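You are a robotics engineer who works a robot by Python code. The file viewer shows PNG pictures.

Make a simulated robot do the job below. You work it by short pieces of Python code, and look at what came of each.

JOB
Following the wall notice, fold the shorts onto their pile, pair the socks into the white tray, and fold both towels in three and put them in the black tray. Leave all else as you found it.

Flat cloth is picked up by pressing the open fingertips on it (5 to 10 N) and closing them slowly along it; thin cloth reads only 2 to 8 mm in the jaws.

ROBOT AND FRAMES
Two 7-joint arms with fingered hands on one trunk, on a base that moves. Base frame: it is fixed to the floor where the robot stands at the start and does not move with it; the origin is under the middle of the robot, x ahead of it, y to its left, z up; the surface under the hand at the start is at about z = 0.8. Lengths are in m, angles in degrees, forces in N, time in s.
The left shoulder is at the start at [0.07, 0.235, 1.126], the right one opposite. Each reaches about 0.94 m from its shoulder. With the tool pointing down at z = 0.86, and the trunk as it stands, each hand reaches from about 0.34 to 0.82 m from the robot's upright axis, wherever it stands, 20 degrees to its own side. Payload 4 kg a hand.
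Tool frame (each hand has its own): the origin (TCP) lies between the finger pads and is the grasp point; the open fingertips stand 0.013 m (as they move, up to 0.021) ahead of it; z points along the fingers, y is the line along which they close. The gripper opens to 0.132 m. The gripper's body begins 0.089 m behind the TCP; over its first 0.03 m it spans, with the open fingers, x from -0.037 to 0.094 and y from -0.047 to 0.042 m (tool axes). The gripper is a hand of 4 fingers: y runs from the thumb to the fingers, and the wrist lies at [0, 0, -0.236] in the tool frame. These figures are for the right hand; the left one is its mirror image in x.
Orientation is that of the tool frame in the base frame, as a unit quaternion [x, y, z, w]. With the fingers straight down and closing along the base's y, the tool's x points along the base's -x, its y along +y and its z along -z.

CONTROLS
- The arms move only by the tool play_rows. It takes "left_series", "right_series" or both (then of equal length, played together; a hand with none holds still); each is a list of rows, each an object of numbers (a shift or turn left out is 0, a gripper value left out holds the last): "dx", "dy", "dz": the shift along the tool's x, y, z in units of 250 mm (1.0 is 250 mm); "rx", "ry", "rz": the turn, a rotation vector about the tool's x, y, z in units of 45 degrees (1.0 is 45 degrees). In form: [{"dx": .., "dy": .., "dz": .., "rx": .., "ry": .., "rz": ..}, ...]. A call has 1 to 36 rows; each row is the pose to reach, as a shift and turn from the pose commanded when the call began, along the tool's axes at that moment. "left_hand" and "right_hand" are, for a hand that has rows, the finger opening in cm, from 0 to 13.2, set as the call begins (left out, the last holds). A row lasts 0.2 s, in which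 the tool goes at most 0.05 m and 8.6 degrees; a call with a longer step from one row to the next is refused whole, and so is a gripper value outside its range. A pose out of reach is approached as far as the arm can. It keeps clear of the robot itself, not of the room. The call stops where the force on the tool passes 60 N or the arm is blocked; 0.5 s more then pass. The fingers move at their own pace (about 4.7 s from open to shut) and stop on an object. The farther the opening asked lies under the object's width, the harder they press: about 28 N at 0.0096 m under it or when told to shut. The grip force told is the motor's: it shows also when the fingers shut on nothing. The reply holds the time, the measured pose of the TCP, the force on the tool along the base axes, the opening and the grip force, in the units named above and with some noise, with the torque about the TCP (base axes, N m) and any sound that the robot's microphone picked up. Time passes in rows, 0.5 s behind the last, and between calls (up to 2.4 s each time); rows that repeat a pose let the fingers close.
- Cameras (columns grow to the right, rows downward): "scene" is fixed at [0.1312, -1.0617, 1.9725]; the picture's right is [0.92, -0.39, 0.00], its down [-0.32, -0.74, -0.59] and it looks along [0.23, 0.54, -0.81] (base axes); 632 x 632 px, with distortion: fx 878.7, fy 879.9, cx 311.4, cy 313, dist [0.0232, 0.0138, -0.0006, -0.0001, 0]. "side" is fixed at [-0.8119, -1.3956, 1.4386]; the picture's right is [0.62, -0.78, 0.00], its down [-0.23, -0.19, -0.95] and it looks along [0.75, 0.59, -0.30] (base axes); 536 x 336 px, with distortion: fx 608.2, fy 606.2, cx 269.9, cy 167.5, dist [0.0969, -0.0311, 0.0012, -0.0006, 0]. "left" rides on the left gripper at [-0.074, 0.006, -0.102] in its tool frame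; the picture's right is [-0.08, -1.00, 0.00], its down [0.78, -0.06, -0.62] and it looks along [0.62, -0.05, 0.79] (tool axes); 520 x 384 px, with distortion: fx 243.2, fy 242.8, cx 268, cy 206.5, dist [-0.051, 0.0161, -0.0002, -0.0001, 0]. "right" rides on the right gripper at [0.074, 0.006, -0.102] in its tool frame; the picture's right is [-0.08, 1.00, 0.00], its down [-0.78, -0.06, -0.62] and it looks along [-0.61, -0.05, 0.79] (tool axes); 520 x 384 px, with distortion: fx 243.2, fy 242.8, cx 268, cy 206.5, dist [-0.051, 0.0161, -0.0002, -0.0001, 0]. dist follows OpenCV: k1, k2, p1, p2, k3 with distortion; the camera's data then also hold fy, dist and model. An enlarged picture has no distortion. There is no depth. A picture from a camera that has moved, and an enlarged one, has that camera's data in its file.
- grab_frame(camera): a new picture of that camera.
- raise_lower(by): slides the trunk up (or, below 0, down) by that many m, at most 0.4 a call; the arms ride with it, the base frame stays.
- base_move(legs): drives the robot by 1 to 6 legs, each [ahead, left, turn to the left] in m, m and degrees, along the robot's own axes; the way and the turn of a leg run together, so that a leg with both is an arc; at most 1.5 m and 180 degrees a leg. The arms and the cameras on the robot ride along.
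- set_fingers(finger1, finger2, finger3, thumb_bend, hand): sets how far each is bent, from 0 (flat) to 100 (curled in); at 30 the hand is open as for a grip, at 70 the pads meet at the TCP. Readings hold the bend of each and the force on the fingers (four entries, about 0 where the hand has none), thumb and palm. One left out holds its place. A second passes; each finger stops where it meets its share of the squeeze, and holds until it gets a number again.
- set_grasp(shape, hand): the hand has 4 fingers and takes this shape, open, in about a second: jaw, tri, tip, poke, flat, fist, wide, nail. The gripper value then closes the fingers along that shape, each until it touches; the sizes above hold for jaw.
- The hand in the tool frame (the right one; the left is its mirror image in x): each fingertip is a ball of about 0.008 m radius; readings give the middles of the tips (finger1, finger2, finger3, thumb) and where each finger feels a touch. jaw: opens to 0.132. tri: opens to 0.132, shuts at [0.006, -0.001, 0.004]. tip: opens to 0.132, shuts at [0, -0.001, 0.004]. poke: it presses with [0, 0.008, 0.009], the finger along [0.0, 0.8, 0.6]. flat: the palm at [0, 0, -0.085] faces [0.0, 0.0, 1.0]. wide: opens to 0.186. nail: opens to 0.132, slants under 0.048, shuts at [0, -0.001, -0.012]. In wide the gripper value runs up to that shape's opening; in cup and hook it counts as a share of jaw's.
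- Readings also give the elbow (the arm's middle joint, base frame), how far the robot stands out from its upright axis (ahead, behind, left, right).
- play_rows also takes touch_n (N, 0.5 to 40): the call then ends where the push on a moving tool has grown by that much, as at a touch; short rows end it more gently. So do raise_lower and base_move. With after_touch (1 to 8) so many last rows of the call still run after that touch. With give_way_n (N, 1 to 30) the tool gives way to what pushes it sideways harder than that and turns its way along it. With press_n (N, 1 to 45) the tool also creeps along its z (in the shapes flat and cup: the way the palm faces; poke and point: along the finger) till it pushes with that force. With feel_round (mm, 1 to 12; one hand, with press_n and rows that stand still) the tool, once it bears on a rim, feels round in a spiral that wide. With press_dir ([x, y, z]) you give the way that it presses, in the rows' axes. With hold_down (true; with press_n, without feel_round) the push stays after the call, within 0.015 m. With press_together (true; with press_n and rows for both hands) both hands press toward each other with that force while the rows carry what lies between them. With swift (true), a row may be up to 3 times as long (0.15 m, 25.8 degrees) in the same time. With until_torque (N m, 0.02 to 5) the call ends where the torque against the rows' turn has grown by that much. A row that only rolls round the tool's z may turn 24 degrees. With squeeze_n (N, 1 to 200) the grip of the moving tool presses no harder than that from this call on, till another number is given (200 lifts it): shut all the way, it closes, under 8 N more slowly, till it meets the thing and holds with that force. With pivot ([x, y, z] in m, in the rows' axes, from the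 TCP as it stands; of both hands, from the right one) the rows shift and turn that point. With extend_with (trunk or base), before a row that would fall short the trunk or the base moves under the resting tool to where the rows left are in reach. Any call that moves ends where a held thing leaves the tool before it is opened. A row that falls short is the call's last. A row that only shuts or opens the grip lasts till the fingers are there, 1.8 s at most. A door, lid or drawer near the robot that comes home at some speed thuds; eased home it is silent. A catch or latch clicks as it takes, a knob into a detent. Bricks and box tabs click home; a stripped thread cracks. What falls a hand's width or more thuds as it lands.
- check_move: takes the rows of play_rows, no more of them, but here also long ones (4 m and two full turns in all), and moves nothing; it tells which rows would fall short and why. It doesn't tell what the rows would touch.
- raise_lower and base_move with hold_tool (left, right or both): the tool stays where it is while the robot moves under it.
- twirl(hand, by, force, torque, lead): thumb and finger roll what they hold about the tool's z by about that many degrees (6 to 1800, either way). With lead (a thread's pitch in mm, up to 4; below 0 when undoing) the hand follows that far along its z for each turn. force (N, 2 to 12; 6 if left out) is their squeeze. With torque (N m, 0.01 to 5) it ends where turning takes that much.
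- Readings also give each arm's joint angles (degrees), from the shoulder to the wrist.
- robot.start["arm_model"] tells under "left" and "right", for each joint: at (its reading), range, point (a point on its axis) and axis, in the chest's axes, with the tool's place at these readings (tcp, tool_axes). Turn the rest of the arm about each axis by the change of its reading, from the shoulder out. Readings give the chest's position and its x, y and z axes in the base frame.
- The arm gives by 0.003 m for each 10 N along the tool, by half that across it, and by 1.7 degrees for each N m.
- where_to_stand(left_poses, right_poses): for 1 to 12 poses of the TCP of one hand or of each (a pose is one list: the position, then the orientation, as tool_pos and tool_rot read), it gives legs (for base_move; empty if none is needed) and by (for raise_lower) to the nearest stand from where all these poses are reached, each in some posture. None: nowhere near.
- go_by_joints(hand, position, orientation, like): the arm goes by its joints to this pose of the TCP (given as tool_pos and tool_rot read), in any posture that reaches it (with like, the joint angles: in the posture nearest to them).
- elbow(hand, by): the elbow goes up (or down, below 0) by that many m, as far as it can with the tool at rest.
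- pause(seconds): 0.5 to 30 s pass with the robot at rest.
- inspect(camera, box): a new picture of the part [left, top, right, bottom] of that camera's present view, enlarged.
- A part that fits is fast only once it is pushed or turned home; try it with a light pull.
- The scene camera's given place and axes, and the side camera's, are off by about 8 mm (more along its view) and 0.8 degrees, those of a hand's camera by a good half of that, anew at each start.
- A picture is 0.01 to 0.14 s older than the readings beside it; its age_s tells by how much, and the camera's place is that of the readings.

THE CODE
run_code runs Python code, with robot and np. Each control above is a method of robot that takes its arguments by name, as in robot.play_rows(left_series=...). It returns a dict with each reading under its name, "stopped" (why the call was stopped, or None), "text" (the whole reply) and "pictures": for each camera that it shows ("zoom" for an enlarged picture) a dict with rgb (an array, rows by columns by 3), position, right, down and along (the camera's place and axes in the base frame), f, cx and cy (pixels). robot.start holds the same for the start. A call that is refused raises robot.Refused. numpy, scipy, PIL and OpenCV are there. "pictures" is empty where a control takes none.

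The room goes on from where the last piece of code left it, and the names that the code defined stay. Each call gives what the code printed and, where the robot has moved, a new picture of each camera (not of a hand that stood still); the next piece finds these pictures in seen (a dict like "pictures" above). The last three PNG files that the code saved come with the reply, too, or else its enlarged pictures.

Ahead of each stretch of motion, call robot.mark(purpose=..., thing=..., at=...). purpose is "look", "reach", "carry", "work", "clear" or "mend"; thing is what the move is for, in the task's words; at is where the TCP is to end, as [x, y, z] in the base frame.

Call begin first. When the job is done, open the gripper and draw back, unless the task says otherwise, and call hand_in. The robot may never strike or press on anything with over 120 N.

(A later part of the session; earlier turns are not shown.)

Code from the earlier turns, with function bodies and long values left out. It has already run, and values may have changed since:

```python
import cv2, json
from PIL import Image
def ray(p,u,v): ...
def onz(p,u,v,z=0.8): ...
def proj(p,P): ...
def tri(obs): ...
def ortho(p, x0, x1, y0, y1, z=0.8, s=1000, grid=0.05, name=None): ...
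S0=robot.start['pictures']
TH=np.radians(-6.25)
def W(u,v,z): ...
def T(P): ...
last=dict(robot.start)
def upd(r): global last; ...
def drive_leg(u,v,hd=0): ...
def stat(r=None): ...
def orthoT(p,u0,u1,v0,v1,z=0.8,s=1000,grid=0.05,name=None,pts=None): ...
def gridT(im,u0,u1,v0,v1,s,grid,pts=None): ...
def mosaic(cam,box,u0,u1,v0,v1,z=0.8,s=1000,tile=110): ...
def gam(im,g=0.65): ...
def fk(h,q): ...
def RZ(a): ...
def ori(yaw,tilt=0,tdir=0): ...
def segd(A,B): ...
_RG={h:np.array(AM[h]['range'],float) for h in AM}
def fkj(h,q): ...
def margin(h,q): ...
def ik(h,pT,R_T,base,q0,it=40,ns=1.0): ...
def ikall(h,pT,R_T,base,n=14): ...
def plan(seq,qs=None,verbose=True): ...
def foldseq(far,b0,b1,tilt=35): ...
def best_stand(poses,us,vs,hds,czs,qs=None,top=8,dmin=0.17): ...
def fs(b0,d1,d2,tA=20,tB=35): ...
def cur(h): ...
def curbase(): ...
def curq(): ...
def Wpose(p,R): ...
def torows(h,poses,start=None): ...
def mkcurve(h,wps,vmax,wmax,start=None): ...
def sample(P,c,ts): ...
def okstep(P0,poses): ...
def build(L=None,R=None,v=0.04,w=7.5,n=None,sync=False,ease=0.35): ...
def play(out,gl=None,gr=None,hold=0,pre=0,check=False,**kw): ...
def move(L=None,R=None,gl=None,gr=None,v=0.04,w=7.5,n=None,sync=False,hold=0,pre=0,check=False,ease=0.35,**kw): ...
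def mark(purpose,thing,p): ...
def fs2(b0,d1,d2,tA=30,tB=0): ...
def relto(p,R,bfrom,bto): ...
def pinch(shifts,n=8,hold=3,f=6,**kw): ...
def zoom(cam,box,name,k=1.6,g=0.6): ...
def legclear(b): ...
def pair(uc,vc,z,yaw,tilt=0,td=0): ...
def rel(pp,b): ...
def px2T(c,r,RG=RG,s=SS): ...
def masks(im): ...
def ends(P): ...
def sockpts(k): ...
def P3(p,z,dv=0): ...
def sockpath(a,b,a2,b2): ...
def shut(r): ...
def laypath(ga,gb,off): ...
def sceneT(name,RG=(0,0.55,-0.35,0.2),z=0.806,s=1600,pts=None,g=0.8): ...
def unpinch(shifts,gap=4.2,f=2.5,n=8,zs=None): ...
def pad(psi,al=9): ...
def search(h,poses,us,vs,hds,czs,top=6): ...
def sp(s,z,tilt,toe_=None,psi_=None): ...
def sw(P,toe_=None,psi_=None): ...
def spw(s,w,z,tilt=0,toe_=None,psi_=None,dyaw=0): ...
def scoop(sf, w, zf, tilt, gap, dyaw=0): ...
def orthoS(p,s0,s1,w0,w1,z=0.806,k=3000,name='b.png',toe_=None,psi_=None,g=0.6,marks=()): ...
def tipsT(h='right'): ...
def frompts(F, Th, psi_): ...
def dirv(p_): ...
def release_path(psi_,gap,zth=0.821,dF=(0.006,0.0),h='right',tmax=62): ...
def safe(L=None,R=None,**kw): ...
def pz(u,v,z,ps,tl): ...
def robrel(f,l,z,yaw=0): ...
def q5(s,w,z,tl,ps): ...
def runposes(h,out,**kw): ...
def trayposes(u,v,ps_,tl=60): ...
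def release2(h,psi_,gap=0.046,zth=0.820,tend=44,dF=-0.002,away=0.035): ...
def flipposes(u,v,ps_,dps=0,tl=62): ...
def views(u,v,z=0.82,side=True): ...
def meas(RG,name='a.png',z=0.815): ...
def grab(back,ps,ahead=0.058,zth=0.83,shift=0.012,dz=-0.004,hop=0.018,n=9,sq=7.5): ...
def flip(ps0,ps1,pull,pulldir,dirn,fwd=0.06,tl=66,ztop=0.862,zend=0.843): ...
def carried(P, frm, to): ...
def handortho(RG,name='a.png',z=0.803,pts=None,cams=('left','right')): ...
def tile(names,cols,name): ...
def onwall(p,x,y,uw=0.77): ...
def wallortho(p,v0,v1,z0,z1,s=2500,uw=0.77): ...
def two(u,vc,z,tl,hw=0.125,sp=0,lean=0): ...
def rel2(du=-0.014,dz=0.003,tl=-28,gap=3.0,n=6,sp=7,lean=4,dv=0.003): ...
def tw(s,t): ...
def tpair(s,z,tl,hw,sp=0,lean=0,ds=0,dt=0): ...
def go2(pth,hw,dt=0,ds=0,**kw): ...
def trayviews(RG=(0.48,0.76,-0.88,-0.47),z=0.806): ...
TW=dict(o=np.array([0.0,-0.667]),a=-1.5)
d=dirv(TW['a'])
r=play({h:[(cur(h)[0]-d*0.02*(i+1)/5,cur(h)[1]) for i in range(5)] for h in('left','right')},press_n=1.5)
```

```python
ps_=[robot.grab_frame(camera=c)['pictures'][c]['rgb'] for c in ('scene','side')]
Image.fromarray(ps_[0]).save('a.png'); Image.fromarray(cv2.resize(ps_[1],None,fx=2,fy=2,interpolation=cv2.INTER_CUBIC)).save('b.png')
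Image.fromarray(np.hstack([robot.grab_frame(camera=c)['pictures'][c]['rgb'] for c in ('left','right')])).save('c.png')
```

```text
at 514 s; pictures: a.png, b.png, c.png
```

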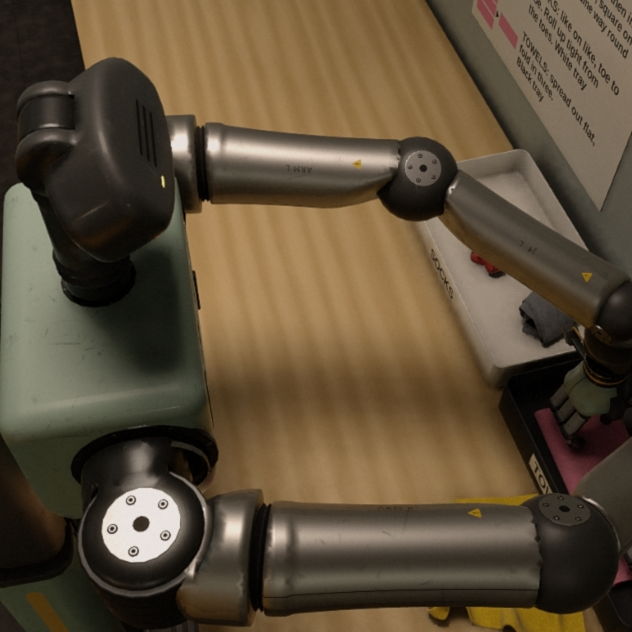

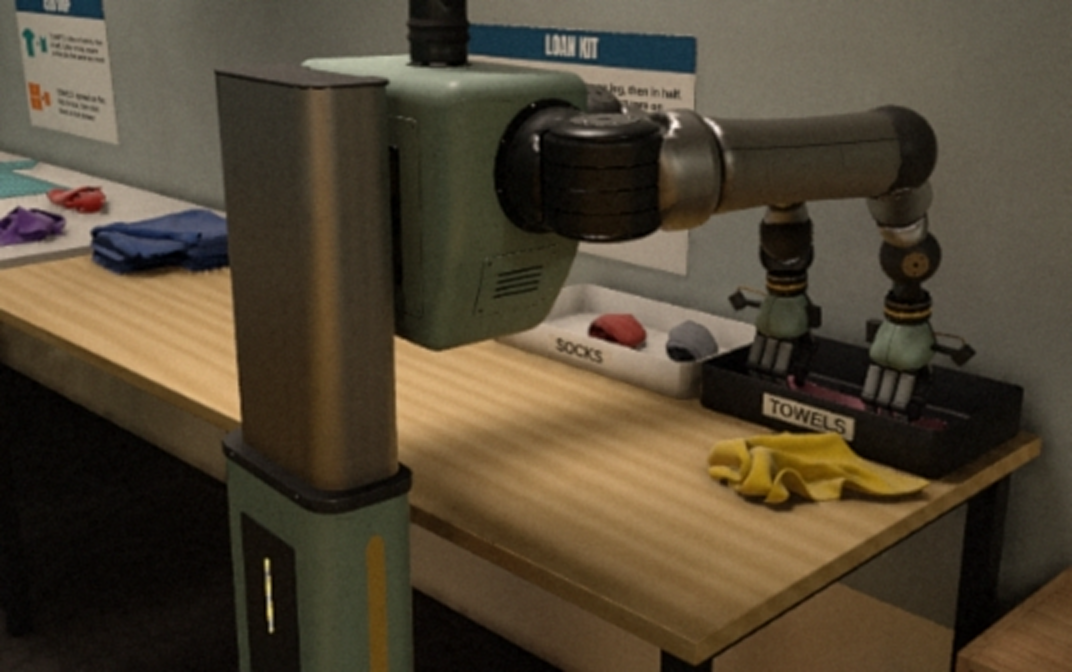

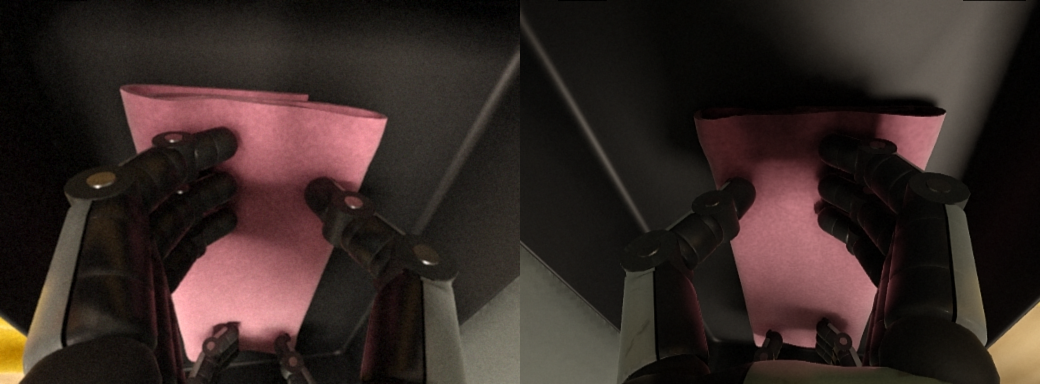

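```python
stat(last)
ims=[]
for c,box in (('left',[100,60,410,150]),('right',[150,70,450,160])):
    z=robot.inspect(camera=c,box=box)['pictures']['zoom']
    im=gam(z['rgb'],0.5); ims.append(cv2.resize(im,(1240,int(1240*im.shape[0]/im.shape[1])),interpolation=cv2.INTER_CUBIC))
Image.fromarray(np.vstack(ims)).save('a.png')
for h in('left','right'): print(h,_RG[h].tolist())
for base in [(-0.084,-0.514,-6,1.24),(-0.06,-0.51,-6,1.24),(-0.06,-0.51,-6,1.18),(-0.06,-0.51,-6,1.12),(-0.06,-0.51,-6,1.30),(-0.06,-0.51,-9,1.2)]:
    for tl in (2,-3,-8):
        plan([(base,pz(0.640,-0.555,0.825,-1.5,tl),pz(0.624,-0.775,0.825,-1.5,tl))],qs=curq())
```

```text
t 514.1 stopped: None
left T [ 0.5952 -0.5711  0.8268] F [0.6, -0.3, 1.0] gap 0.034 grip 0.1 J [89.4, -5.9, -118.6, 43.2, -64.9, 13.8, -31.2] ff [0.1, 0.0, 0.1, 0.0, 0.0, 0.0]
right T [ 0.5907 -0.7647  0.8283] F [0.7, 0.2, 2.1] gap 0.0332 grip 0.0 J [92.4, 15.5, -119.5, 56.6, -61.0, 12.6, -49.0] ff [0.1, 0.0, 0.0, 0.0, 0.1, 0.0]
robot T [-0.0836 -0.5137] hd -5.95 chest z 1.2393
left [[-66.0, 170.0], [-23.0, 147.0], [-147.0, 147.0], [2.0, 144.0], [-84.0, 84.0], [-115.0, 115.0], [-172.0, 172.0]]
right [[-66.0, 170.0], [-23.0, 147.0], [-147.0, 147.0], [2.0, 144.0], [-84.0, 84.0], [-115.0, 115.0], [-172.0, 172.0]]
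(-0.084, -0.514, -6, 1.24)  l m=-43 q=[82, -19, -146, 10, -61, 53, -37] el=[0.31, -0.44, 1.17] r m=-27 q=[91, 1, -146, 34, -49, 47, -43] el=[0.31, -0.78, 1.22] d=0.17
(-0.084, -0.514, -6, 1.24)  l m=-26 q=[81, -19, -146, 9, -60, 48, -36] el=[0.31, -0.45, 1.17] r m=1 q=[85, -3, -146, 20, -54, 47, -51] el=[0.3, -0.75, 1.19] d=0.16
(-0.084, -0.514, -6, 1.24)  l m=-3 q=[84, -18, -146, 17, -54, 41, -30] el=[0.31, -0.44, 1.18] r m=24 q=[88, 6, -123, 34, -60, 22, -58] el=[0.3, -0.8, 1.21] d=0.17
(-0.06, -0.51, -6, 1.24)  l m=-27 q=[82, -20, -146, 11, -63, 52, -38] el=[0.33, -0.45, 1.17] r m=-3 q=[85, -3, -146, 19, -60, 50, -56] el=[0.33, -0.75, 1.19] d=0.15
(-0.06, -0.51, -6, 1.24)  l m=-6 q=[84, -18, -146, 16, -58, 46, -32] el=[0.34, -0.44, 1.18] r m=20 q=[89, 6, -127, 35, -63, 27, -58] el=[0.33, -0.8, 1.21] d=0.17
(-0.06, -0.51, -6, 1.24)  l m=11 q=[88, -12, -130, 30, -61, 25, -33] el=[0.35, -0.41, 1.21] r m=24 q=[90, 14, -119, 49, -60, 14, -54] el=[0.32, -0.84, 1.23] d=0.19
(-0.06, -0.51, -6, 1.18)  l m=-20 q=[92, -17, -146, 23, -61, 55, -31] el=[0.34, -0.43, 1.17] r m=2 q=[94, -1, -145, 29, -62, 50, -55] el=[0.33, -0.76, 1.18] d=0.15
(-0.06, -0.51, -6, 1.18)  l m=2 q=[95, -15, -145, 29, -57, 47, -27] el=[0.35, -0.42, 1.18] r m=18 q=[96, 9, -127, 42, -66, 29, -56] el=[0.32, -0.81, 1.2] d=0.17
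(-0.06, -0.51, -6, 1.18)  l m=14 q=[95, -9, -126, 38, -65, 25, -32] el=[0.36, -0.39, 1.19] r m=21 q=[97, 16, -121, 55, -63, 17, -51] el=[0.31, -0.85, 1.21] d=0.18
(-0.06, -0.51, -6, 1.12)  l m=-20 q=[105, -12, -146, 41, -51, 55, -19] el=[0.35, -0.4, 1.18] r m=2 q=[101, 0, -145, 33, -66, 53, -56] el=[0.33, -0.77, 1.16] d=0.16
(-0.06, -0.51, -6, 1.12)  l m=4 q=[102, -14, -143, 33, -61, 49, -28] el=[0.35, -0.42, 1.16] r m=16 q=[103, 9, -129, 46, -68, 33, -54] el=[0.32, -0.82, 1.18] d=0.16
(-0.06, -0.51, -6, 1.12)  l m=15 q=[102, -8, -127, 43, -66, 30, -30] el=[0.36, -0.39, 1.18] r m=19 q=[104, 16, -123, 58, -65, 22, -50] el=[0.31, -0.85, 1.19] d=0.18
(-0.06, -0.51, -6, 1.3)  l m=-39 q=[76, -19, -146, 9, -58, 49, -34] el=[0.32, -0.44, 1.2] r m=-15 q=[81, -2, -146, 23, -51, 46, -49] el=[0.32, -0.76, 1.22] d=0.17
(-0.06, -0.51, -6, 1.3)  l m=-21 q=[75, -20, -146, 8, -56, 44, -34] el=[0.32, -0.45, 1.19] r m=10 q=[81, 1, -137, 24, -54, 35, -54] el=[0.32, -0.77, 1.23] d=0.17
(-0.06, -0.51, -6, 1.3)  l m=1 q=[79, -17, -146, 20, -49, 36, -26] el=[0.33, -0.43, 1.22] r m=27 q=[82, 10, -119, 39, -57, 14, -58] el=[0.32, -0.82, 1.24] d=0.19
(-0.06, -0.51, -9, 1.2)  l m=-12 q=[88, -15, -146, 18, -64, 53, -36] el=[0.35, -0.44, 1.17] r m=-13 q=[88, -7, -146, 18, -64, 53, -59] el=[0.32, -0.74, 1.17] d=0.13
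(-0.06, -0.51, -9, 1.2)  l m=12 q=[93, -9, -135, 32, -63, 36, -32] el=[0.37, -0.42, 1.2] r m=15 q=[92, 0, -132, 32, -63, 35, -57] el=[0.32, -0.78, 1.2] d=0.16
(-0.06, -0.51, -9, 1.2)  l m=19 q=[94, -2, -122, 44, -65, 18, -31] el=[0.38, -0.38, 1.21] r m=22 q=[94, 9, -121, 47, -62, 19, -54] el=[0.31, -0.83, 1.21] d=0.19
at 514 s; pictures: a.png
```

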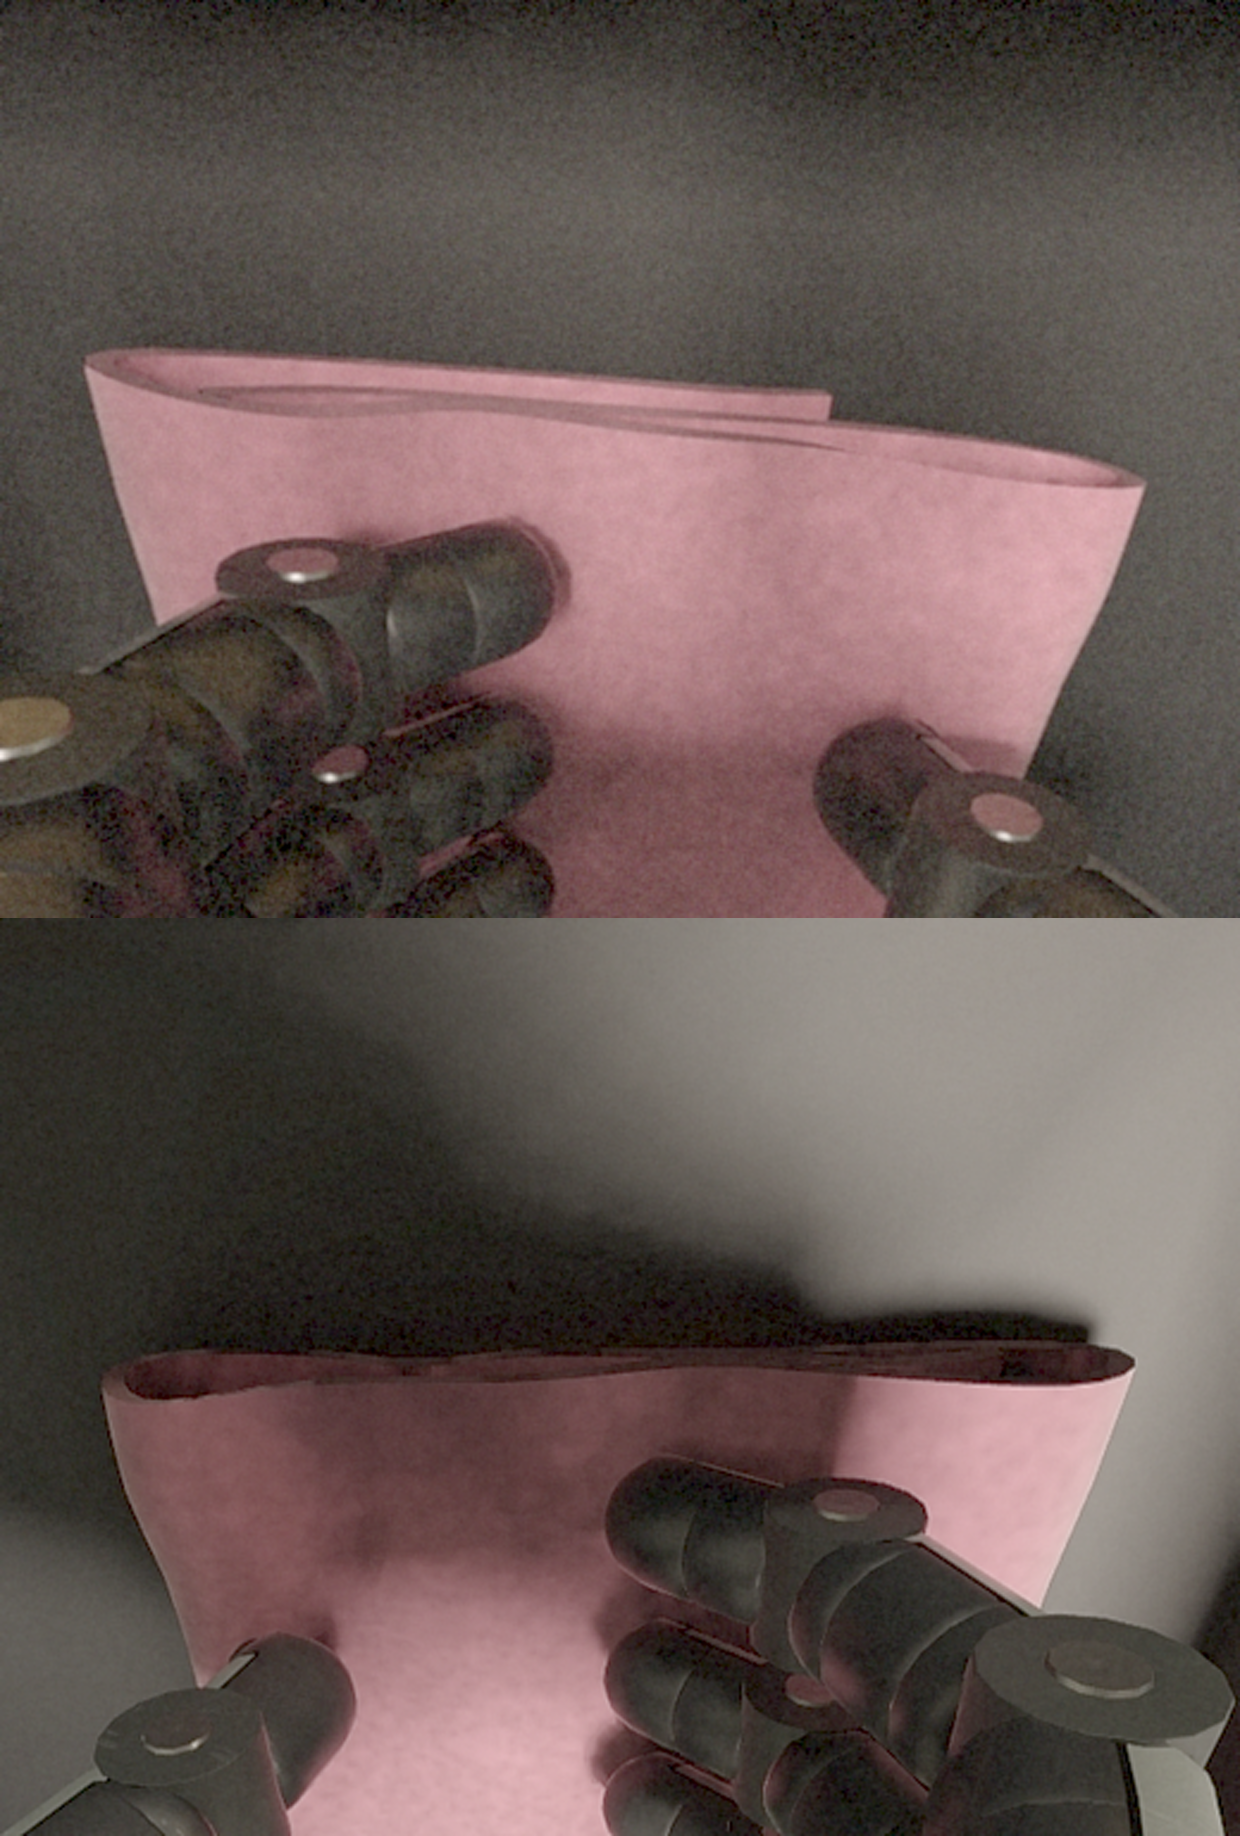

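```python
zl=robot.inspect(camera='left',box=[100,60,410,150])['pictures']['zoom']; zr=robot.inspect(camera='right',box=[150,70,450,160])['pictures']['zoom']
k=zl['rgb'].shape[1]/1240; H=int(1240*zl['rgb'].shape[0]/zl['rgb'].shape[1]); print(zl['rgb'].shape,H)
for nm,(x,y,z) in dict(near=(86,360,0.812),Nedge=(200,392,0.809),F1edge=(831,395,0.807),far=(1146,485,0.811),far2=(1080,640,0.811),far3=(1027,775,0.811),near2=(155,620,0.812)).items():
    print('L',nm,np.round(T(onz(zl,x*k,y*k,z)),4))
for nm,(x,y,z) in dict(far=(102,1385,0.811),far2=(150,1560,0.811),far3=(195,1680,0.811),F1edge=(420,1365,0.807),Nedge=(1003,1362,0.809),near=(1135,1362,0.812),near2=(1042,1600,0.812)).items():
    print('R',nm,np.round(T(onz(zr,x*k,(y-H)*k,z)),4))
for key in last:
    if key not in('text',): print(key,':',last[key])
p=robot.grab_frame(camera='side')['pictures']['side']
im=cv2.resize(gam(p['rgb'],0.6),None,fx=2,fy=2,interpolation=cv2.INTER_CUBIC)
b=curbase()
for du,col in((0,(255,0,0)),(0.05,(0,255,0))):
  for dv in (0,-0.1):
    q=proj(p,[W(b[0]+du,b[1]+dv,z) for z in (0.5,1.0)])*2
    cv2.line(im,tuple(q[0].astype(int)),tuple(q[1].astype(int)),col,1)
Image.fromarray(im).save('a.png')
```

```text
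, [0.0008, -0.0268, 0.0039]]
right_joint angles : [92.4, 15.5, -119.5, 56.6, -61.0, 12.6, -49.0]
right_elbow : [0.4271, -0.884, 1.2381]
trunk travel left (down, up) : [-0.719, 0.221]
robot x, y, heading : [0.087, -0.5015, -12.2]
stands out : [0.76, 0.29, 0.3, 0.39]
chest position : [0.0939, -0.503, 1.2393]
chest axes : [[0.9769, -0.2136, -0.0045], [0.2136, 0.9769, 0.0007], [0.0043, -0.0016, 1.0]]
pictures : {'scene': {'position': array([ 0.1312, -1.0617,  1.9725]), 'right': array([ 0.9205, -0.3907,  0.    ]), 'down': array([-0.3158, -0.7442, -0.5886]), 'along': array([ 0.2299,  0.5418, -0.8084]), 'f': 878.7, 'cx': 311.4, 'cy': 313.0, 'fy': 879.9, 'dist': array([ 0.0232,  0.0138, -0.0006, -0.0001,  0.    ]), 'model': 'radial', 'age_s': 0.116, 'rgb': array([[[ 16,  13,   8],
        [  8,   4,   2],
        [  6,   3,   1],
        ...,
        [132, 117,  99],
        [132, 117,  99],
        [130, 116,  98]],

       [[ 26,  23,  18],
        [ 18,  15,  11],
        [ 16,  13,   9],
        ...,
        [131, 117, 100],
        [131, 117, 100],
        [132, 117,  99]],

       [[ 27,  24,  18],
        [ 24,  21,  16],
        [ 24,  20,  16],
        ...,
        [132, 116, 100],
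        [131, 116, 100],
        [130, 115,  98]],

       ...,

       [[ 30,  25,  20],
        [ 30,  25,  20],
        [ 31,  24,  20],
        ...,
        [ 18,  12,   7],
        [ 16,  11,   7],
        [ 13,  11,   6]],

       [[ 31,  25,  21],
        [ 30,  25,  20],
        [ 31,  24,  20],
        ...,
        [ 18,  12,   7],
        [ 16,  11,   7],
        [ 14,  11,   7]],

       [[ 31,  26,  21],
        [ 31,  25,  19],
        [ 31,  24,  20],
        ...,
        [ 15,  11,   5],
        [ 13,   8,   5],
        [ 14,   9,   7]]], shape=(632, 632, 3), dtype=uint8)}, 'right': {'position': array([ 0.358 , -0.5338,  1.0553]), 'right': array([ 0.0825,  0.9965, -0.0057]), 'down': array([ 0.7847, -0.0615,  0.6168]), 'along': array([ 0.6143, -0.0554, -0.7871]), 'f': 243.2, 'cx': 268.0, 'cy': 206.5, 'fy': 242.8, 'dist': array([-0.051 ,  0.0161, -0.0002, -0.0001,  0.    ]), 'model': 'radial', 'age_s': 0.109, 'rgb': array([[[157,  96, 102],
        [161,  98, 103],
        [159,  97, 101],
        ...,
        [153,  60,  47],
        [151,  58,  45],
        [152,  56,  44]],

       [[161,  97, 102],
        [158,  94,  99],
        [159,  95, 100],
        ...,
        [155,  61,  49],
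        [154,  61,  48],
        [153,  60,  47]],

       [[169, 103, 110],
        [163,  98, 103],
        [159,  95, 100],
        ...,
        [155,  61,  49],
        [153,  62,  48],
        [152,  60,  47]],

       ...,

       [[ 83,  81,  69],
        [ 85,  83,  70],
        [ 86,  83,  71],
        ...,
        [107, 102,  83],
        [108, 102,  83],
        [110, 103,  85]],

       [[ 84,  82,  69],
        [ 86,  84,  70],
        [ 86,  83,  71],
        ...,
        [105, 100,  81],
        [107, 101,  82],
        [107, 102,  83]],

       [[ 83,  82,  69],
        [ 84,  82,  69],
        [ 84,  81,  69],
        ...,
        [106, 100,  82],
        [105,  99,  81],
        [105,  99,  81]]], shape=(384, 520, 3), dtype=uint8)}, 'left': {'position': array([ 0.6367, -0.0028,  1.1429]), 'right': array([ 0.0768, -0.997 ,  0.0055]), 'down': array([-0.7874, -0.0571,  0.6138]), 'along': array([-0.6117, -0.0515, -0.7894]), 'f': 243.2, 'cx': 268.0, 'cy': 206.5, 'fy': 242.8, 'dist': array([-0.051 ,  0.0161, -0.0002, -0.0001,  0.    ]), 'model': 'radial', 'age_s': 0.087, 'rgb': array([[[ 64,  85, 132],
        [ 59,  79, 128],
        [ 55,  80, 125],
        ...,
        [205, 168, 116],
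        [203, 164, 111],
        [201, 168, 113]],

       [[ 62,  84, 133],
        [ 67,  89, 135],
        [ 63,  88, 131],
        ...,
        [207, 168, 117],
        [201, 164, 110],
        [203, 168, 114]],

       [[ 64,  88, 135],
        [ 69,  93, 138],
        [ 64,  90, 137],
        ...,
        [210, 172, 121],
        [206, 172, 117],
        [207, 169, 116]],

       ...,

       [[  9,   8,   5],
        [ 10,   9,   6],
        [  9,   6,   2],
        ...,
        [233, 170,  64],
        [236, 173,  68],
        [233, 168,  63]],

       [[  7,   7,   5],
        [  9,   7,   6],
        [ 10,   6,   2],
        ...,
        [232, 170,  63],
        [235, 173,  68],
        [228, 166,  62]],

       [[  7,   5,   1],
        [  7,   6,   0],
        [ 14,  11,   8],
        ...,
        [236, 176,  65],
        [237, 174,  69],
        [234, 170,  68]]], shape=(384, 520, 3), dtype=uint8)}, 'side': {'position': array([-0.8119, -1.3956,  1.4386]), 'right': array([ 0.6218, -0.7832,  0.    ]), 'down': array([-0.2346, -0.1863, -0.9541]), 'along': array([ 0.7472,  0.5933, -0.2996]), 'f': 608.2, 'cx': 269.9, 'cy': 167.5, 'fy': 606.2, 'dist': array([ 0.0969, -0.0311,  0.0012, -0.0006,  0.    ]), 'model': 'radial', 'age_s': 0.115, 'rgb': array([[[ 96,  94,  83],
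        [ 97,  93,  83],
        [ 99,  97,  84],
        ...,
        [ 92,  88,  74],
        [ 90,  83,  70],
        [ 89,  82,  68]],

       [[ 94,  93,  82],
        [ 96,  95,  84],
        [ 95,  95,  81],
        ...,
        [ 92,  85,  72],
        [ 90,  85,  70],
        [ 90,  87,  70]],

       [[ 96,  96,  84],
        [ 96,  96,  85],
        [ 95,  95,  82],
        ...,
        [ 89,  83,  69],
        [ 89,  85,  70],
        [ 92,  87,  72]],

       ...,

       [[ 67,  69,  49],
        [ 66,  68,  48],
        [ 64,  64,  46],
        ...,
        [121,  85,  51],
        [124,  89,  54],
        [123,  88,  53]],

       [[ 67,  69,  49],
        [ 65,  67,  47],
        [ 68,  69,  48],
        ...,
        [117,  82,  49],
        [122,  87,  53],
        [123,  87,  54]],

       [[ 61,  64,  44],
        [ 64,  66,  46],
        [ 66,  68,  48],
        ...,
        [117,  81,  49],
        [114,  80,  47],
        [114,  79,  46]]], shape=(336, 536, 3), dtype=uint8)}}
arm_model : {'left': {'at': [134.78, -1.95, -122.87, 74.02, -70.62, 51.73, -108.18], 'range': [[-66.0, 170.0], [-23.0, 147.0], [-147.0, 147.0], [2.0, 144.0], [-84.0, 84.0], [-115.0, 115.0], [-172.0, 172.0]], 'point': [[0.0665, 0.1645, 0.0002], [0.0665, 0.2377, 0.0], [0.1402, 0.2343, 0.0736], [0.3235, 0.2, 0.2327], [0.4941, -0.0225, 0.2035], [0.5532, -0.0037, 0.1554], [0.5538, -0.0042, 0.1004]], 'axis': [[0.0, -1.0, 0.002], [-0.7066, 0.0014, 0.7076], [-0.7072, 0.0326, -0.7062], [0.6065, 0.5413, -0.5824], [-0.5799, -0.2, -0.7898], [-0.3119, 0.95, -0.0115], [-0.0109, 0.0086, 0.9999]], 'slides': [False, False, False, False, False, False, False], 'tcp': [0.5558, -0.0057, -0.0809], 'tool_axes': [[-0.9999, 0.0001, -0.0109], [0.0002, 1.0, -0.0086], [0.0109, -0.0086, -0.9999]]}, 'right':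 {'at': [-10.69, 126.24, 0.42, 100.67, -70.25, 32.09, 20.39], 'range': [[-66.0, 170.0], [-23.0, 147.0], [-147.0, 147.0], [2.0, 144.0], [-84.0, 84.0], [-115.0, 115.0], [-172.0, 172.0]], 'point': [[0.0665, -0.16, 0.0008], [0.0664, -0.2333, 0.001], [0.0777, -0.3172, 0.0617], [0.1348, -0.5129, 0.1979], [0.4093, -0.4948, 0.136], [0.424, -0.5346, 0.0699], [0.4244, -0.535, 0.0149]], 'axis': [[0.0, -1.0, 0.002], [-0.9832, 0.0004, 0.1824], [0.1079, -0.8054, 0.5829], [0.1399, 0.5927, 0.7932], [0.2883, -0.7907, 0.5401], [0.9388, 0.3444, 0.003], [0.0065, -0.0088, -0.9999]], 'slides': [False, False, False, False, False, False, False], 'tcp': [0.4256, -0.5366, -0.1664], 'tool_axes': [[-1.0, 0.0043, -0.0065], [0.0044, 1.0, -0.0088], [0.0065, -0.0088, -0.9999]]}}
left joints allow a turn about the tool's z of : [160.0, -360.0]
right joints allow a turn about the tool's z of : [250.0, -140.0]
left_mean force : [0.24, -0.02, 0.52]
right_mean force : [0.16, 0.35, 1.06]
left_touch : [None, None, None, [-0.0014, -0.0328, 0.0145]]
right_touch : [None, None, None, [0.0012, -0.0341, 0.0144]]
right hand out of reach, approached as far as the arm can : row 7 (row 7: joint 3, 5 at its end (1 is at the shoulder); short by 0.002 m and 5.0 degrees)
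cut short : leg 1
at 514 s; pictures: a.png
```

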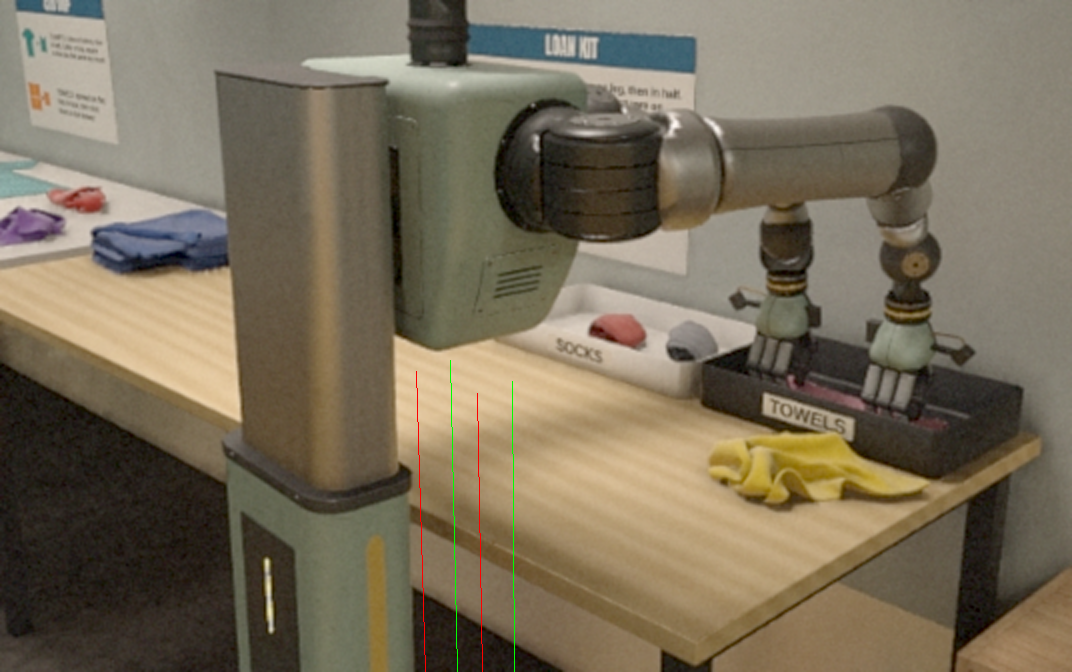

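```python
k=zl['rgb'].shape[1]/1240; H=int(1240*zl['rgb'].shape[0]/zl['rgb'].shape[1])
for nm,(x,y,z) in dict(near=(86,360,0.812),Nedge=(200,392,0.809),F1edge=(831,395,0.807),far=(1146,485,0.811),far2=(1080,640,0.811),far3=(1027,775,0.811),near2=(155,620,0.812)).items():
    print('L',nm,np.round(T(onz(zl,x*k,y*k,z)),4))
for nm,(x,y,z) in dict(far=(102,1385,0.811),far2=(150,1560,0.811),far3=(195,1680,0.811),F1edge=(420,1365,0.807),Nedge=(1003,1362,0.809),near=(1135,1362,0.812),near2=(1042,1600,0.812)).items():
    print('R',nm,np.round(T(onz(zr,x*k,(y-H)*k,z)),4))
print([k_ for k_ in last])
print(last['left_fingertips'],last['right_fingertips'])
p0=S0['side']
im=cv2.resize(gam(p0['rgb'],0.6),None,fx=2,fy=2,interpolation=cv2.INTER_CUBIC)
q=proj(p0,[[0,0,0.3],[0,0,1.0]])*2; cv2.line(im,tuple(q[0].astype(int)),tuple(q[1].astype(int)),(255,0,0),1)
Image.fromarray(im).save('a.png')
Image.fromarray(gam(S0['scene']['rgb'],0.6)).save('b.png')
```

```text
L near [ 0.5332 -0.5214  0.812 ]
L Nedge [ 0.5428 -0.525   0.809 ]
L F1edge [ 0.6155 -0.5244  0.807 ]
L far [ 0.6583 -0.5335  0.811 ]
L far2 [ 0.6566 -0.5557  0.811 ]
L far3 [ 0.6556 -0.5795  0.811 ]
L near2 [ 0.5319 -0.5509  0.812 ]
R far [ 0.637  -0.8051  0.811 ]
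R far2 [ 0.6386 -0.7812  0.811 ]
R far3 [ 0.638 -0.761  0.811]
R F1edge [ 0.5973 -0.8036  0.807 ]
R Nedge [ 0.5306 -0.7998  0.809 ]
R near [ 0.5181 -0.7998  0.812 ]
R near2 [ 0.5209 -0.7709  0.812 ]
['stopped', 'text', 'time_s', 'left_tool_pos', 'left_tool_rot', 'left_force', 'left_moment', 'left_finger_gap', 'left_grip_force', 'left_shape', 'left_bend', 'left_finger forces', 'left_fingertips', 'left_joint angles', 'left_elbow', 'right_tool_pos', 'right_tool_rot', 'right_force', 'right_moment', 'right_finger_gap', 'right_grip_force', 'right_shape', 'right_bend', 'right_finger forces', 'right_fingertips', 'right_joint angles', 'right_elbow', 'trunk travel left (down, up)', 'robot x, y, heading', 'stands out', 'chest position', 'chest axes', 'pictures', 'arm_model', "left joints allow a turn about the tool's z of", "right joints allow a turn about the tool's z of", 'left_mean force', 'right_mean force', 'left_touch', 'right_touch', 'right hand out of reach, approached as far as the arm can', 'cut short']
[[-0.0237, 0.0251, 0.0048], [0.0004, 0.024, 0.0055], [0.0229, 0.0248, 0.0053], [-0.0002, -0.0271, 0.0043]] [[0.023, 0.0247, 0.0059], [-0.001, 0.0246, 0.0058], [-0.0232, 0.0249, 0.0043], [0.0008, -0.0268, 0.0039]]
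at 514 s; pictures: a.png, b.png
```

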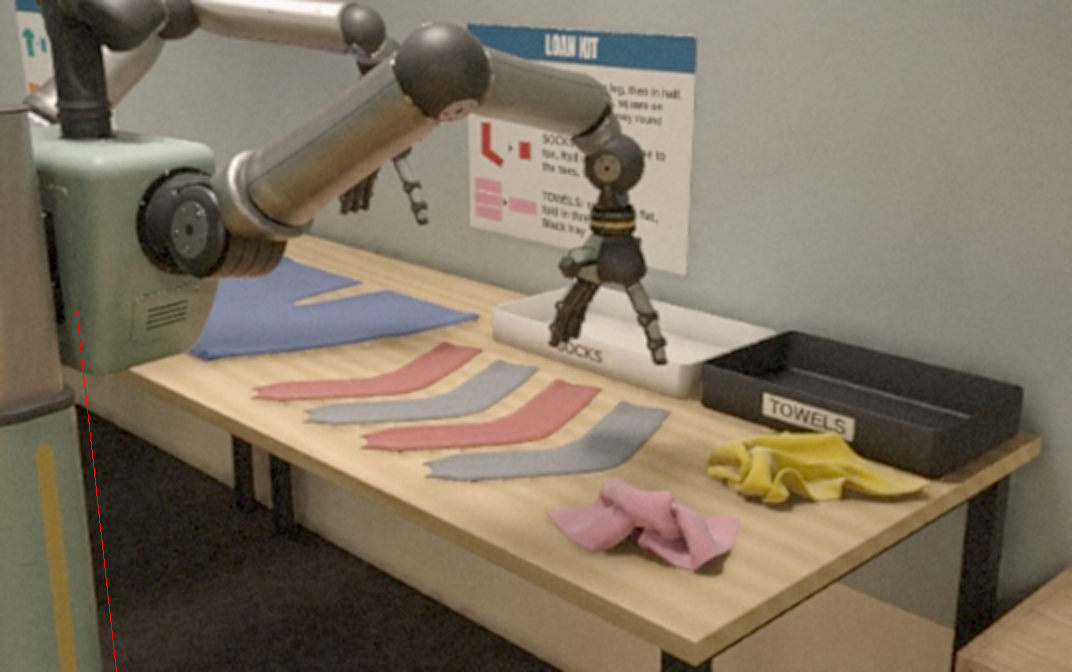

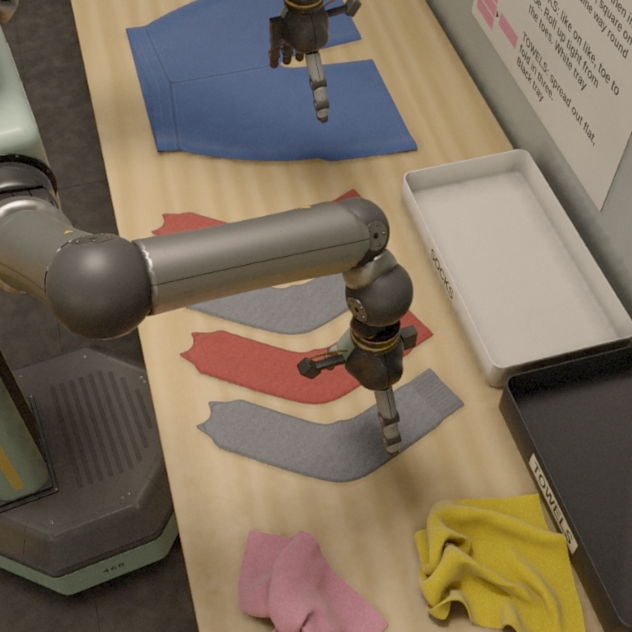

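```python
p1=robot.grab_frame(camera='side')['pictures']['side']
x,y,h=last['robot x, y, heading']; Rb=RZ(h); tb=np.array([x,y,0])
def inrobot(p):
    q=dict(p); q['position']=Rb.T@(np.array(p['position'])-tb)
    for k_ in('right','down','along'): q[k_]=Rb.T@np.array(p[k_])
    return q
print('collar front corner',tri([(S0['side'],74/2,395/2),(inrobot(p1),410/2,471/2)]))
print('stripe top',tri([(S0['side'],45/2,446/2),(inrobot(p1),375/2,537/2)]))
for px in[(70,595),(178,535),(178,515),(70,575),(90,350),(145,365),(0,555),(55,490)]:
    print(px,[np.round(onz(S0['scene'],*px,z)[:2],3).tolist() for z in(0.1,0.2,0.3)])
for base in [(-0.03,-0.50,-9,1.2),(-0.02,-0.50,-9,1.2),(-0.02,-0.50,-9,1.24),(-0.01,-0.50,-9,1.24),(-0.01,-0.50,-6,1.24),(0.0,-0.50,-9,1.24)]:
    plan([(base,pz(0.647,-0.555,0.825,-3,4),pz(0.629,-0.78,0.825,-3,4))],qs=curq())
```

```text
collar front corner (array([-0.05105291, -0.0655868 ,  0.91696214]), [0.0036167149004145767, 0.003616714900414439])
stripe top (array([-0.12170079, -0.11129531,  0.88281305]), [0.0014432177527299171, 0.0014432177527298827])
(70, 595) [[-0.099, -0.289], [-0.087, -0.33], [-0.075, -0.372]]
(178, 535) [[0.152, -0.252], [0.151, -0.295], [0.15, -0.339]]
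(178, 515) [[0.167, -0.207], [0.165, -0.253], [0.163, -0.299]]
(70, 575) [[-0.089, -0.247], [-0.077, -0.29], [-0.066, -0.334]]
(90, 350) [[0.098, 0.307], [0.099, 0.234], [0.101, 0.16]]
(145, 365) [[0.214, 0.208], [0.209, 0.14], [0.205, 0.072]]
(0, 555) [[-0.219, -0.143], [-0.2, -0.192], [-0.181, -0.241]]
(55, 490) [[-0.073, -0.039], [-0.063, -0.093], [-0.052, -0.148]]
(-0.03, -0.5, -9, 1.2)  l m=1 q=[91, -14, -146, 26, -61, 53, -32] el=[0.39, -0.43, 1.18] r m=1 q=[93, -3, -146, 30, -62, 51, -54] el=[0.35, -0.76, 1.19] d=0.15
(-0.02, -0.5, -9, 1.2)  l m=5 q=[94, -12, -142, 33, -61, 48, -30] el=[0.4, -0.42, 1.2] r m=10 q=[93, 1, -137, 34, -67, 43, -57] el=[0.36, -0.78, 1.2] d=0.15
(-0.02, -0.5, -9, 1.24)  l m=1 q=[88, -14, -146, 26, -58, 50, -29] el=[0.39, -0.43, 1.2] r m=6 q=[89, -1, -141, 29, -62, 45, -55] el=[0.36, -0.77, 1.21] d=0.15
(-0.01, -0.5, -9, 1.24)  l m=8 q=[89, -12, -139, 32, -61, 43, -31] el=[0.41, -0.42, 1.21] r m=14 q=[89, 2, -133, 34, -66, 36, -57] el=[0.36, -0.79, 1.22] d=0.16
(-0.01, -0.5, -6, 1.24)  l m=1 q=[87, -18, -146, 25, -59, 50, -30] el=[0.39, -0.43, 1.2] r m=17 q=[91, 10, -128, 42, -67, 30, -56] el=[0.37, -0.81, 1.23] d=0.17
(0.0, -0.5, -9, 1.24)  l m=14 q=[90, -9, -132, 36, -65, 36, -32] el=[0.43, -0.4, 1.22] r m=17 q=[91, 6, -129, 41, -67, 31, -56] el=[0.37, -0.81, 1.23] d=0.17
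at 514 s; pictures: none, as the robot has not moved
```

```python
S4=(-0.014,-0.497,-9.0)
PL=pz(0.6435,-0.556,0.8275,-4.5,5); PR=pz(0.6255,-0.779,0.8275,-4.5,5)
plan([(S4+(1.24,),PL,PR)],qs=curq())
b=curbase()
up=lambda P,dz:(P[0]+np.array([0,0,dz]),P[1])
x,y,h=last['robot x, y, heading']; b0=tuple(T([x,y,0])[:2])+(h-np.degrees(TH),)
L0=carried(up(PL,0.026),S4,b0); R0=carried(up(PR,0.026),S4,b0)
print(L0[0],R0[0])
mark('mend','pink towel',up(PL,0.026)[0])
r=safe([up(cur('left'),0.014),L0],[up(cur('right'),0.014),R0],sync=True,v=0.02,gl=2.8,gr=2.8)
if r is not None:
    stat(r)
    r=upd(robot.base_move(legs=[drive_leg(*S4)])); stat(r)
    trayviews((0.48,0.74,-0.86,-0.48),0.811)
```

```text
(-0.014, -0.497, -9.0, 1.24)  l m=2 q=[90, -14, -145, 30, -58, 49, -29] el=[0.4, -0.42, 1.21] r m=9 q=[89, 0, -138, 32, -65, 42, -56] el=[0.36, -0.77, 1.21] d=0.15
[ 0.57613078 -0.53758431  0.8535    ] [ 0.57002153 -0.76122616  0.8535    ]
t 515.4 stopped: None
left T [ 0.5777 -0.5375  0.853 ] F [-0.1, 0.3, 0.7] gap 0.0278 grip 0.0 J [90.6, -12.0, -132.1, 28.0, -71.9, 40.7, -41.0] ff [0.1, 0.0, 0.0, 0.0, 0.0, 0.0]
right T [ 0.5718 -0.7615  0.8528] F [0.1, 0.3, 0.4] gap 0.0296 grip 0.1 J [92.4, 4.0, -127.5, 36.6, -72.4, 33.4, -59.4] ff [0.0, 0.1, 0.0, 0.0, 0.0, 0.0]
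robot T [-0.0836 -0.5137] hd -5.95 chest z 1.2392
t 517.1 stopped: None
left T [ 0.6444 -0.5546  0.8527] F [-0.1, 0.1, -0.1] gap 0.0278 grip 0.0 J [90.6, -11.8, -131.7, 28.3, -72.1, 40.2, -41.0] ff [0.0, 0.0, 0.1, 0.0, 0.0, 0.0]
right T [ 0.6272 -0.7776  0.853 ] F [-0.1, -0.1, 0.2] gap 0.0298 grip 0.1 J [92.5, 4.2, -127.3, 36.9, -72.5, 33.2, -59.2] ff [0.0, 0.0, 0.0, 0.1, 0.0, 0.1]
robot T [-0.0073 -0.4958] hd -8.85 chest z 1.2394
at 517 s; pictures: scene, right, left, side, b.png, a.png, c.png
```

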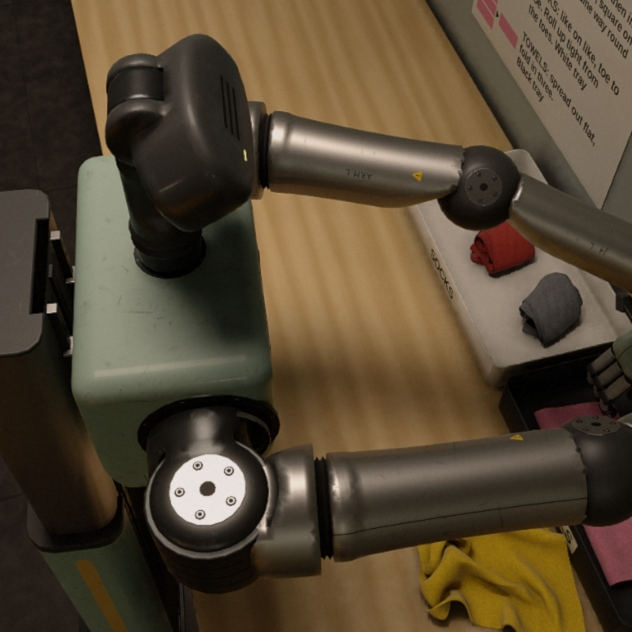

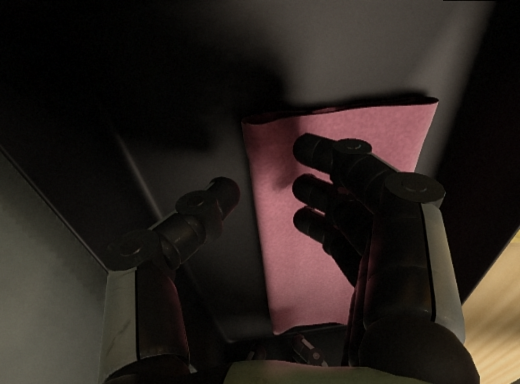

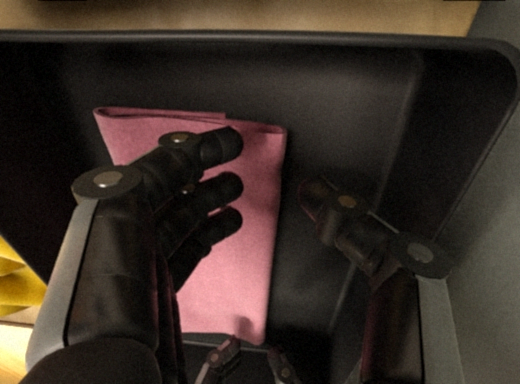

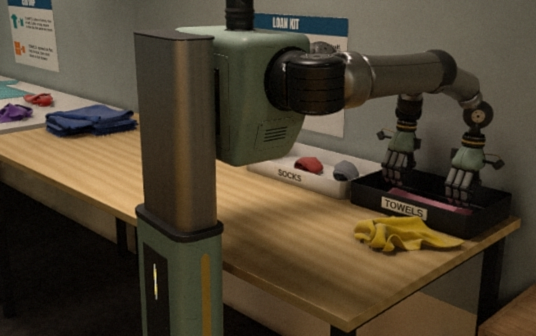

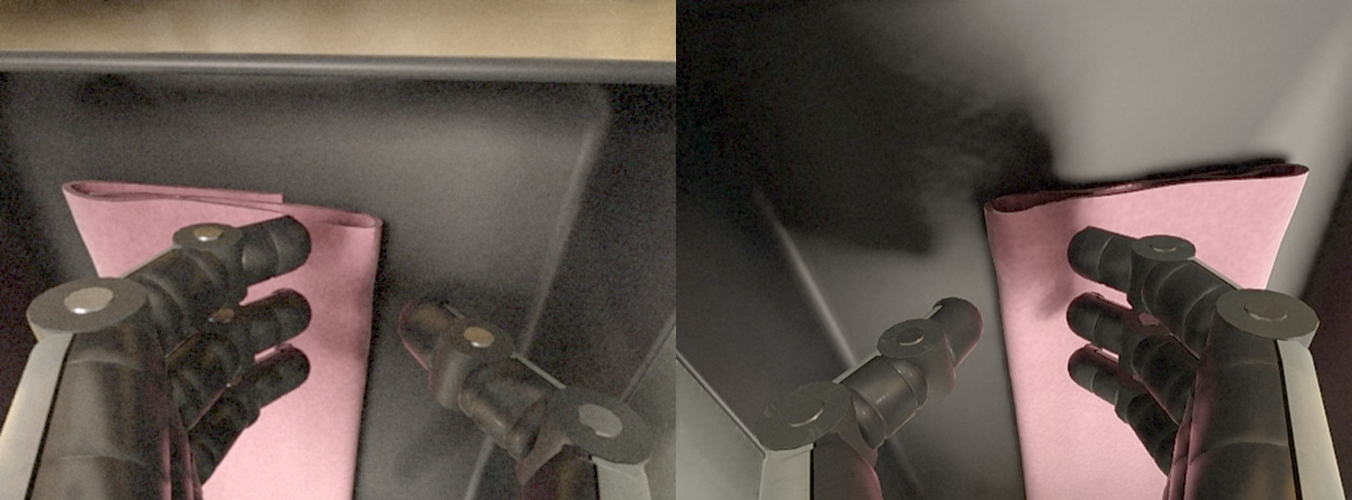

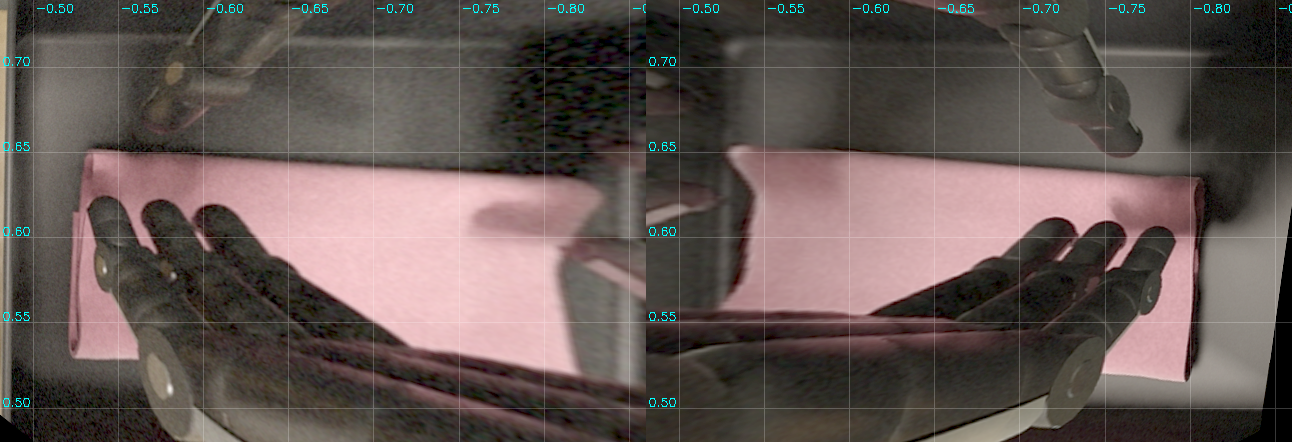

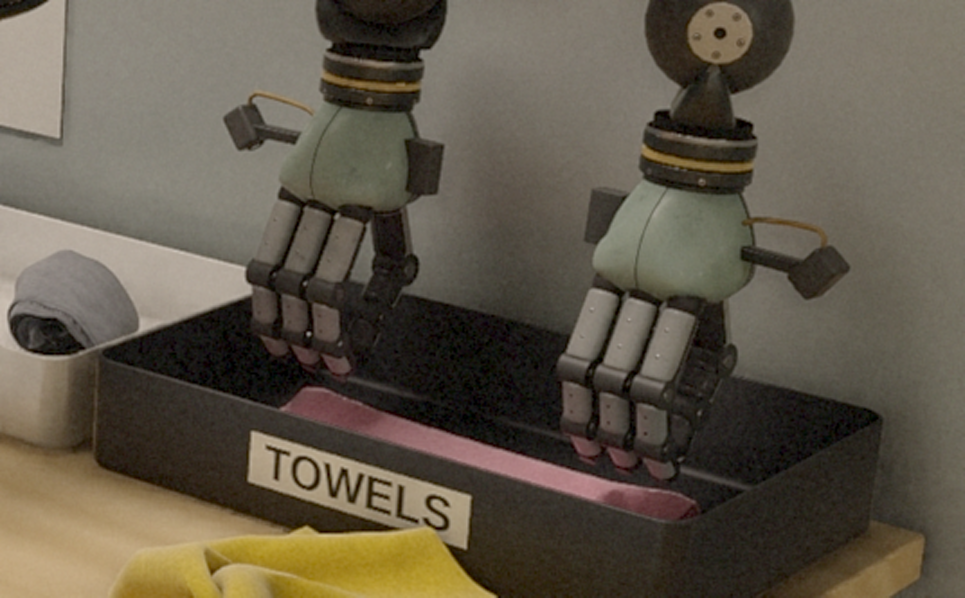

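```python
PL=pz(0.6395,-0.557,0.8255,-4,5); PR=pz(0.6235,-0.777,0.8255,-4,5)
mark('mend','pink towel',PL[0])
r=safe([PL],[PR],sync=True,v=0.012,gl=2.4,gr=2.4)
if r is not None:
    r=play({h:[cur(h)]*4 for h in('left','right')},press_n=5); stat(r)
    print(r['left_touch'] if 'left_touch' in r else None, r['right_touch'] if 'right_touch' in r else None)
    trayviews((0.48,0.74,-0.86,-0.48),0.814)
```

```text
t 519.7 stopped: None
left T [ 0.6389 -0.5577  0.818 ] F [-0.1, -0.4, 2.3] gap 0.0238 grip 0.0 J [87.7, -11.6, -132.8, 29.5, -67.4, 38.5, -37.0] ff [0.0, 0.0, 0.0, 0.1, 0.1, 0.1]
right T [ 0.6231 -0.777   0.8219] F [0.3, 0.4, 3.8] gap 0.0252 grip 0.1 J [89.2, 3.6, -128.0, 35.1, -69.9, 32.4, -58.7] ff [0.0, 0.0, 0.0, 0.0, 0.0, 0.0]
robot T [-0.0074 -0.4957] hd -8.85 chest z 1.2399
None None
at 520 s; pictures: scene, right, left, side, b.png, a.png, c.png
```

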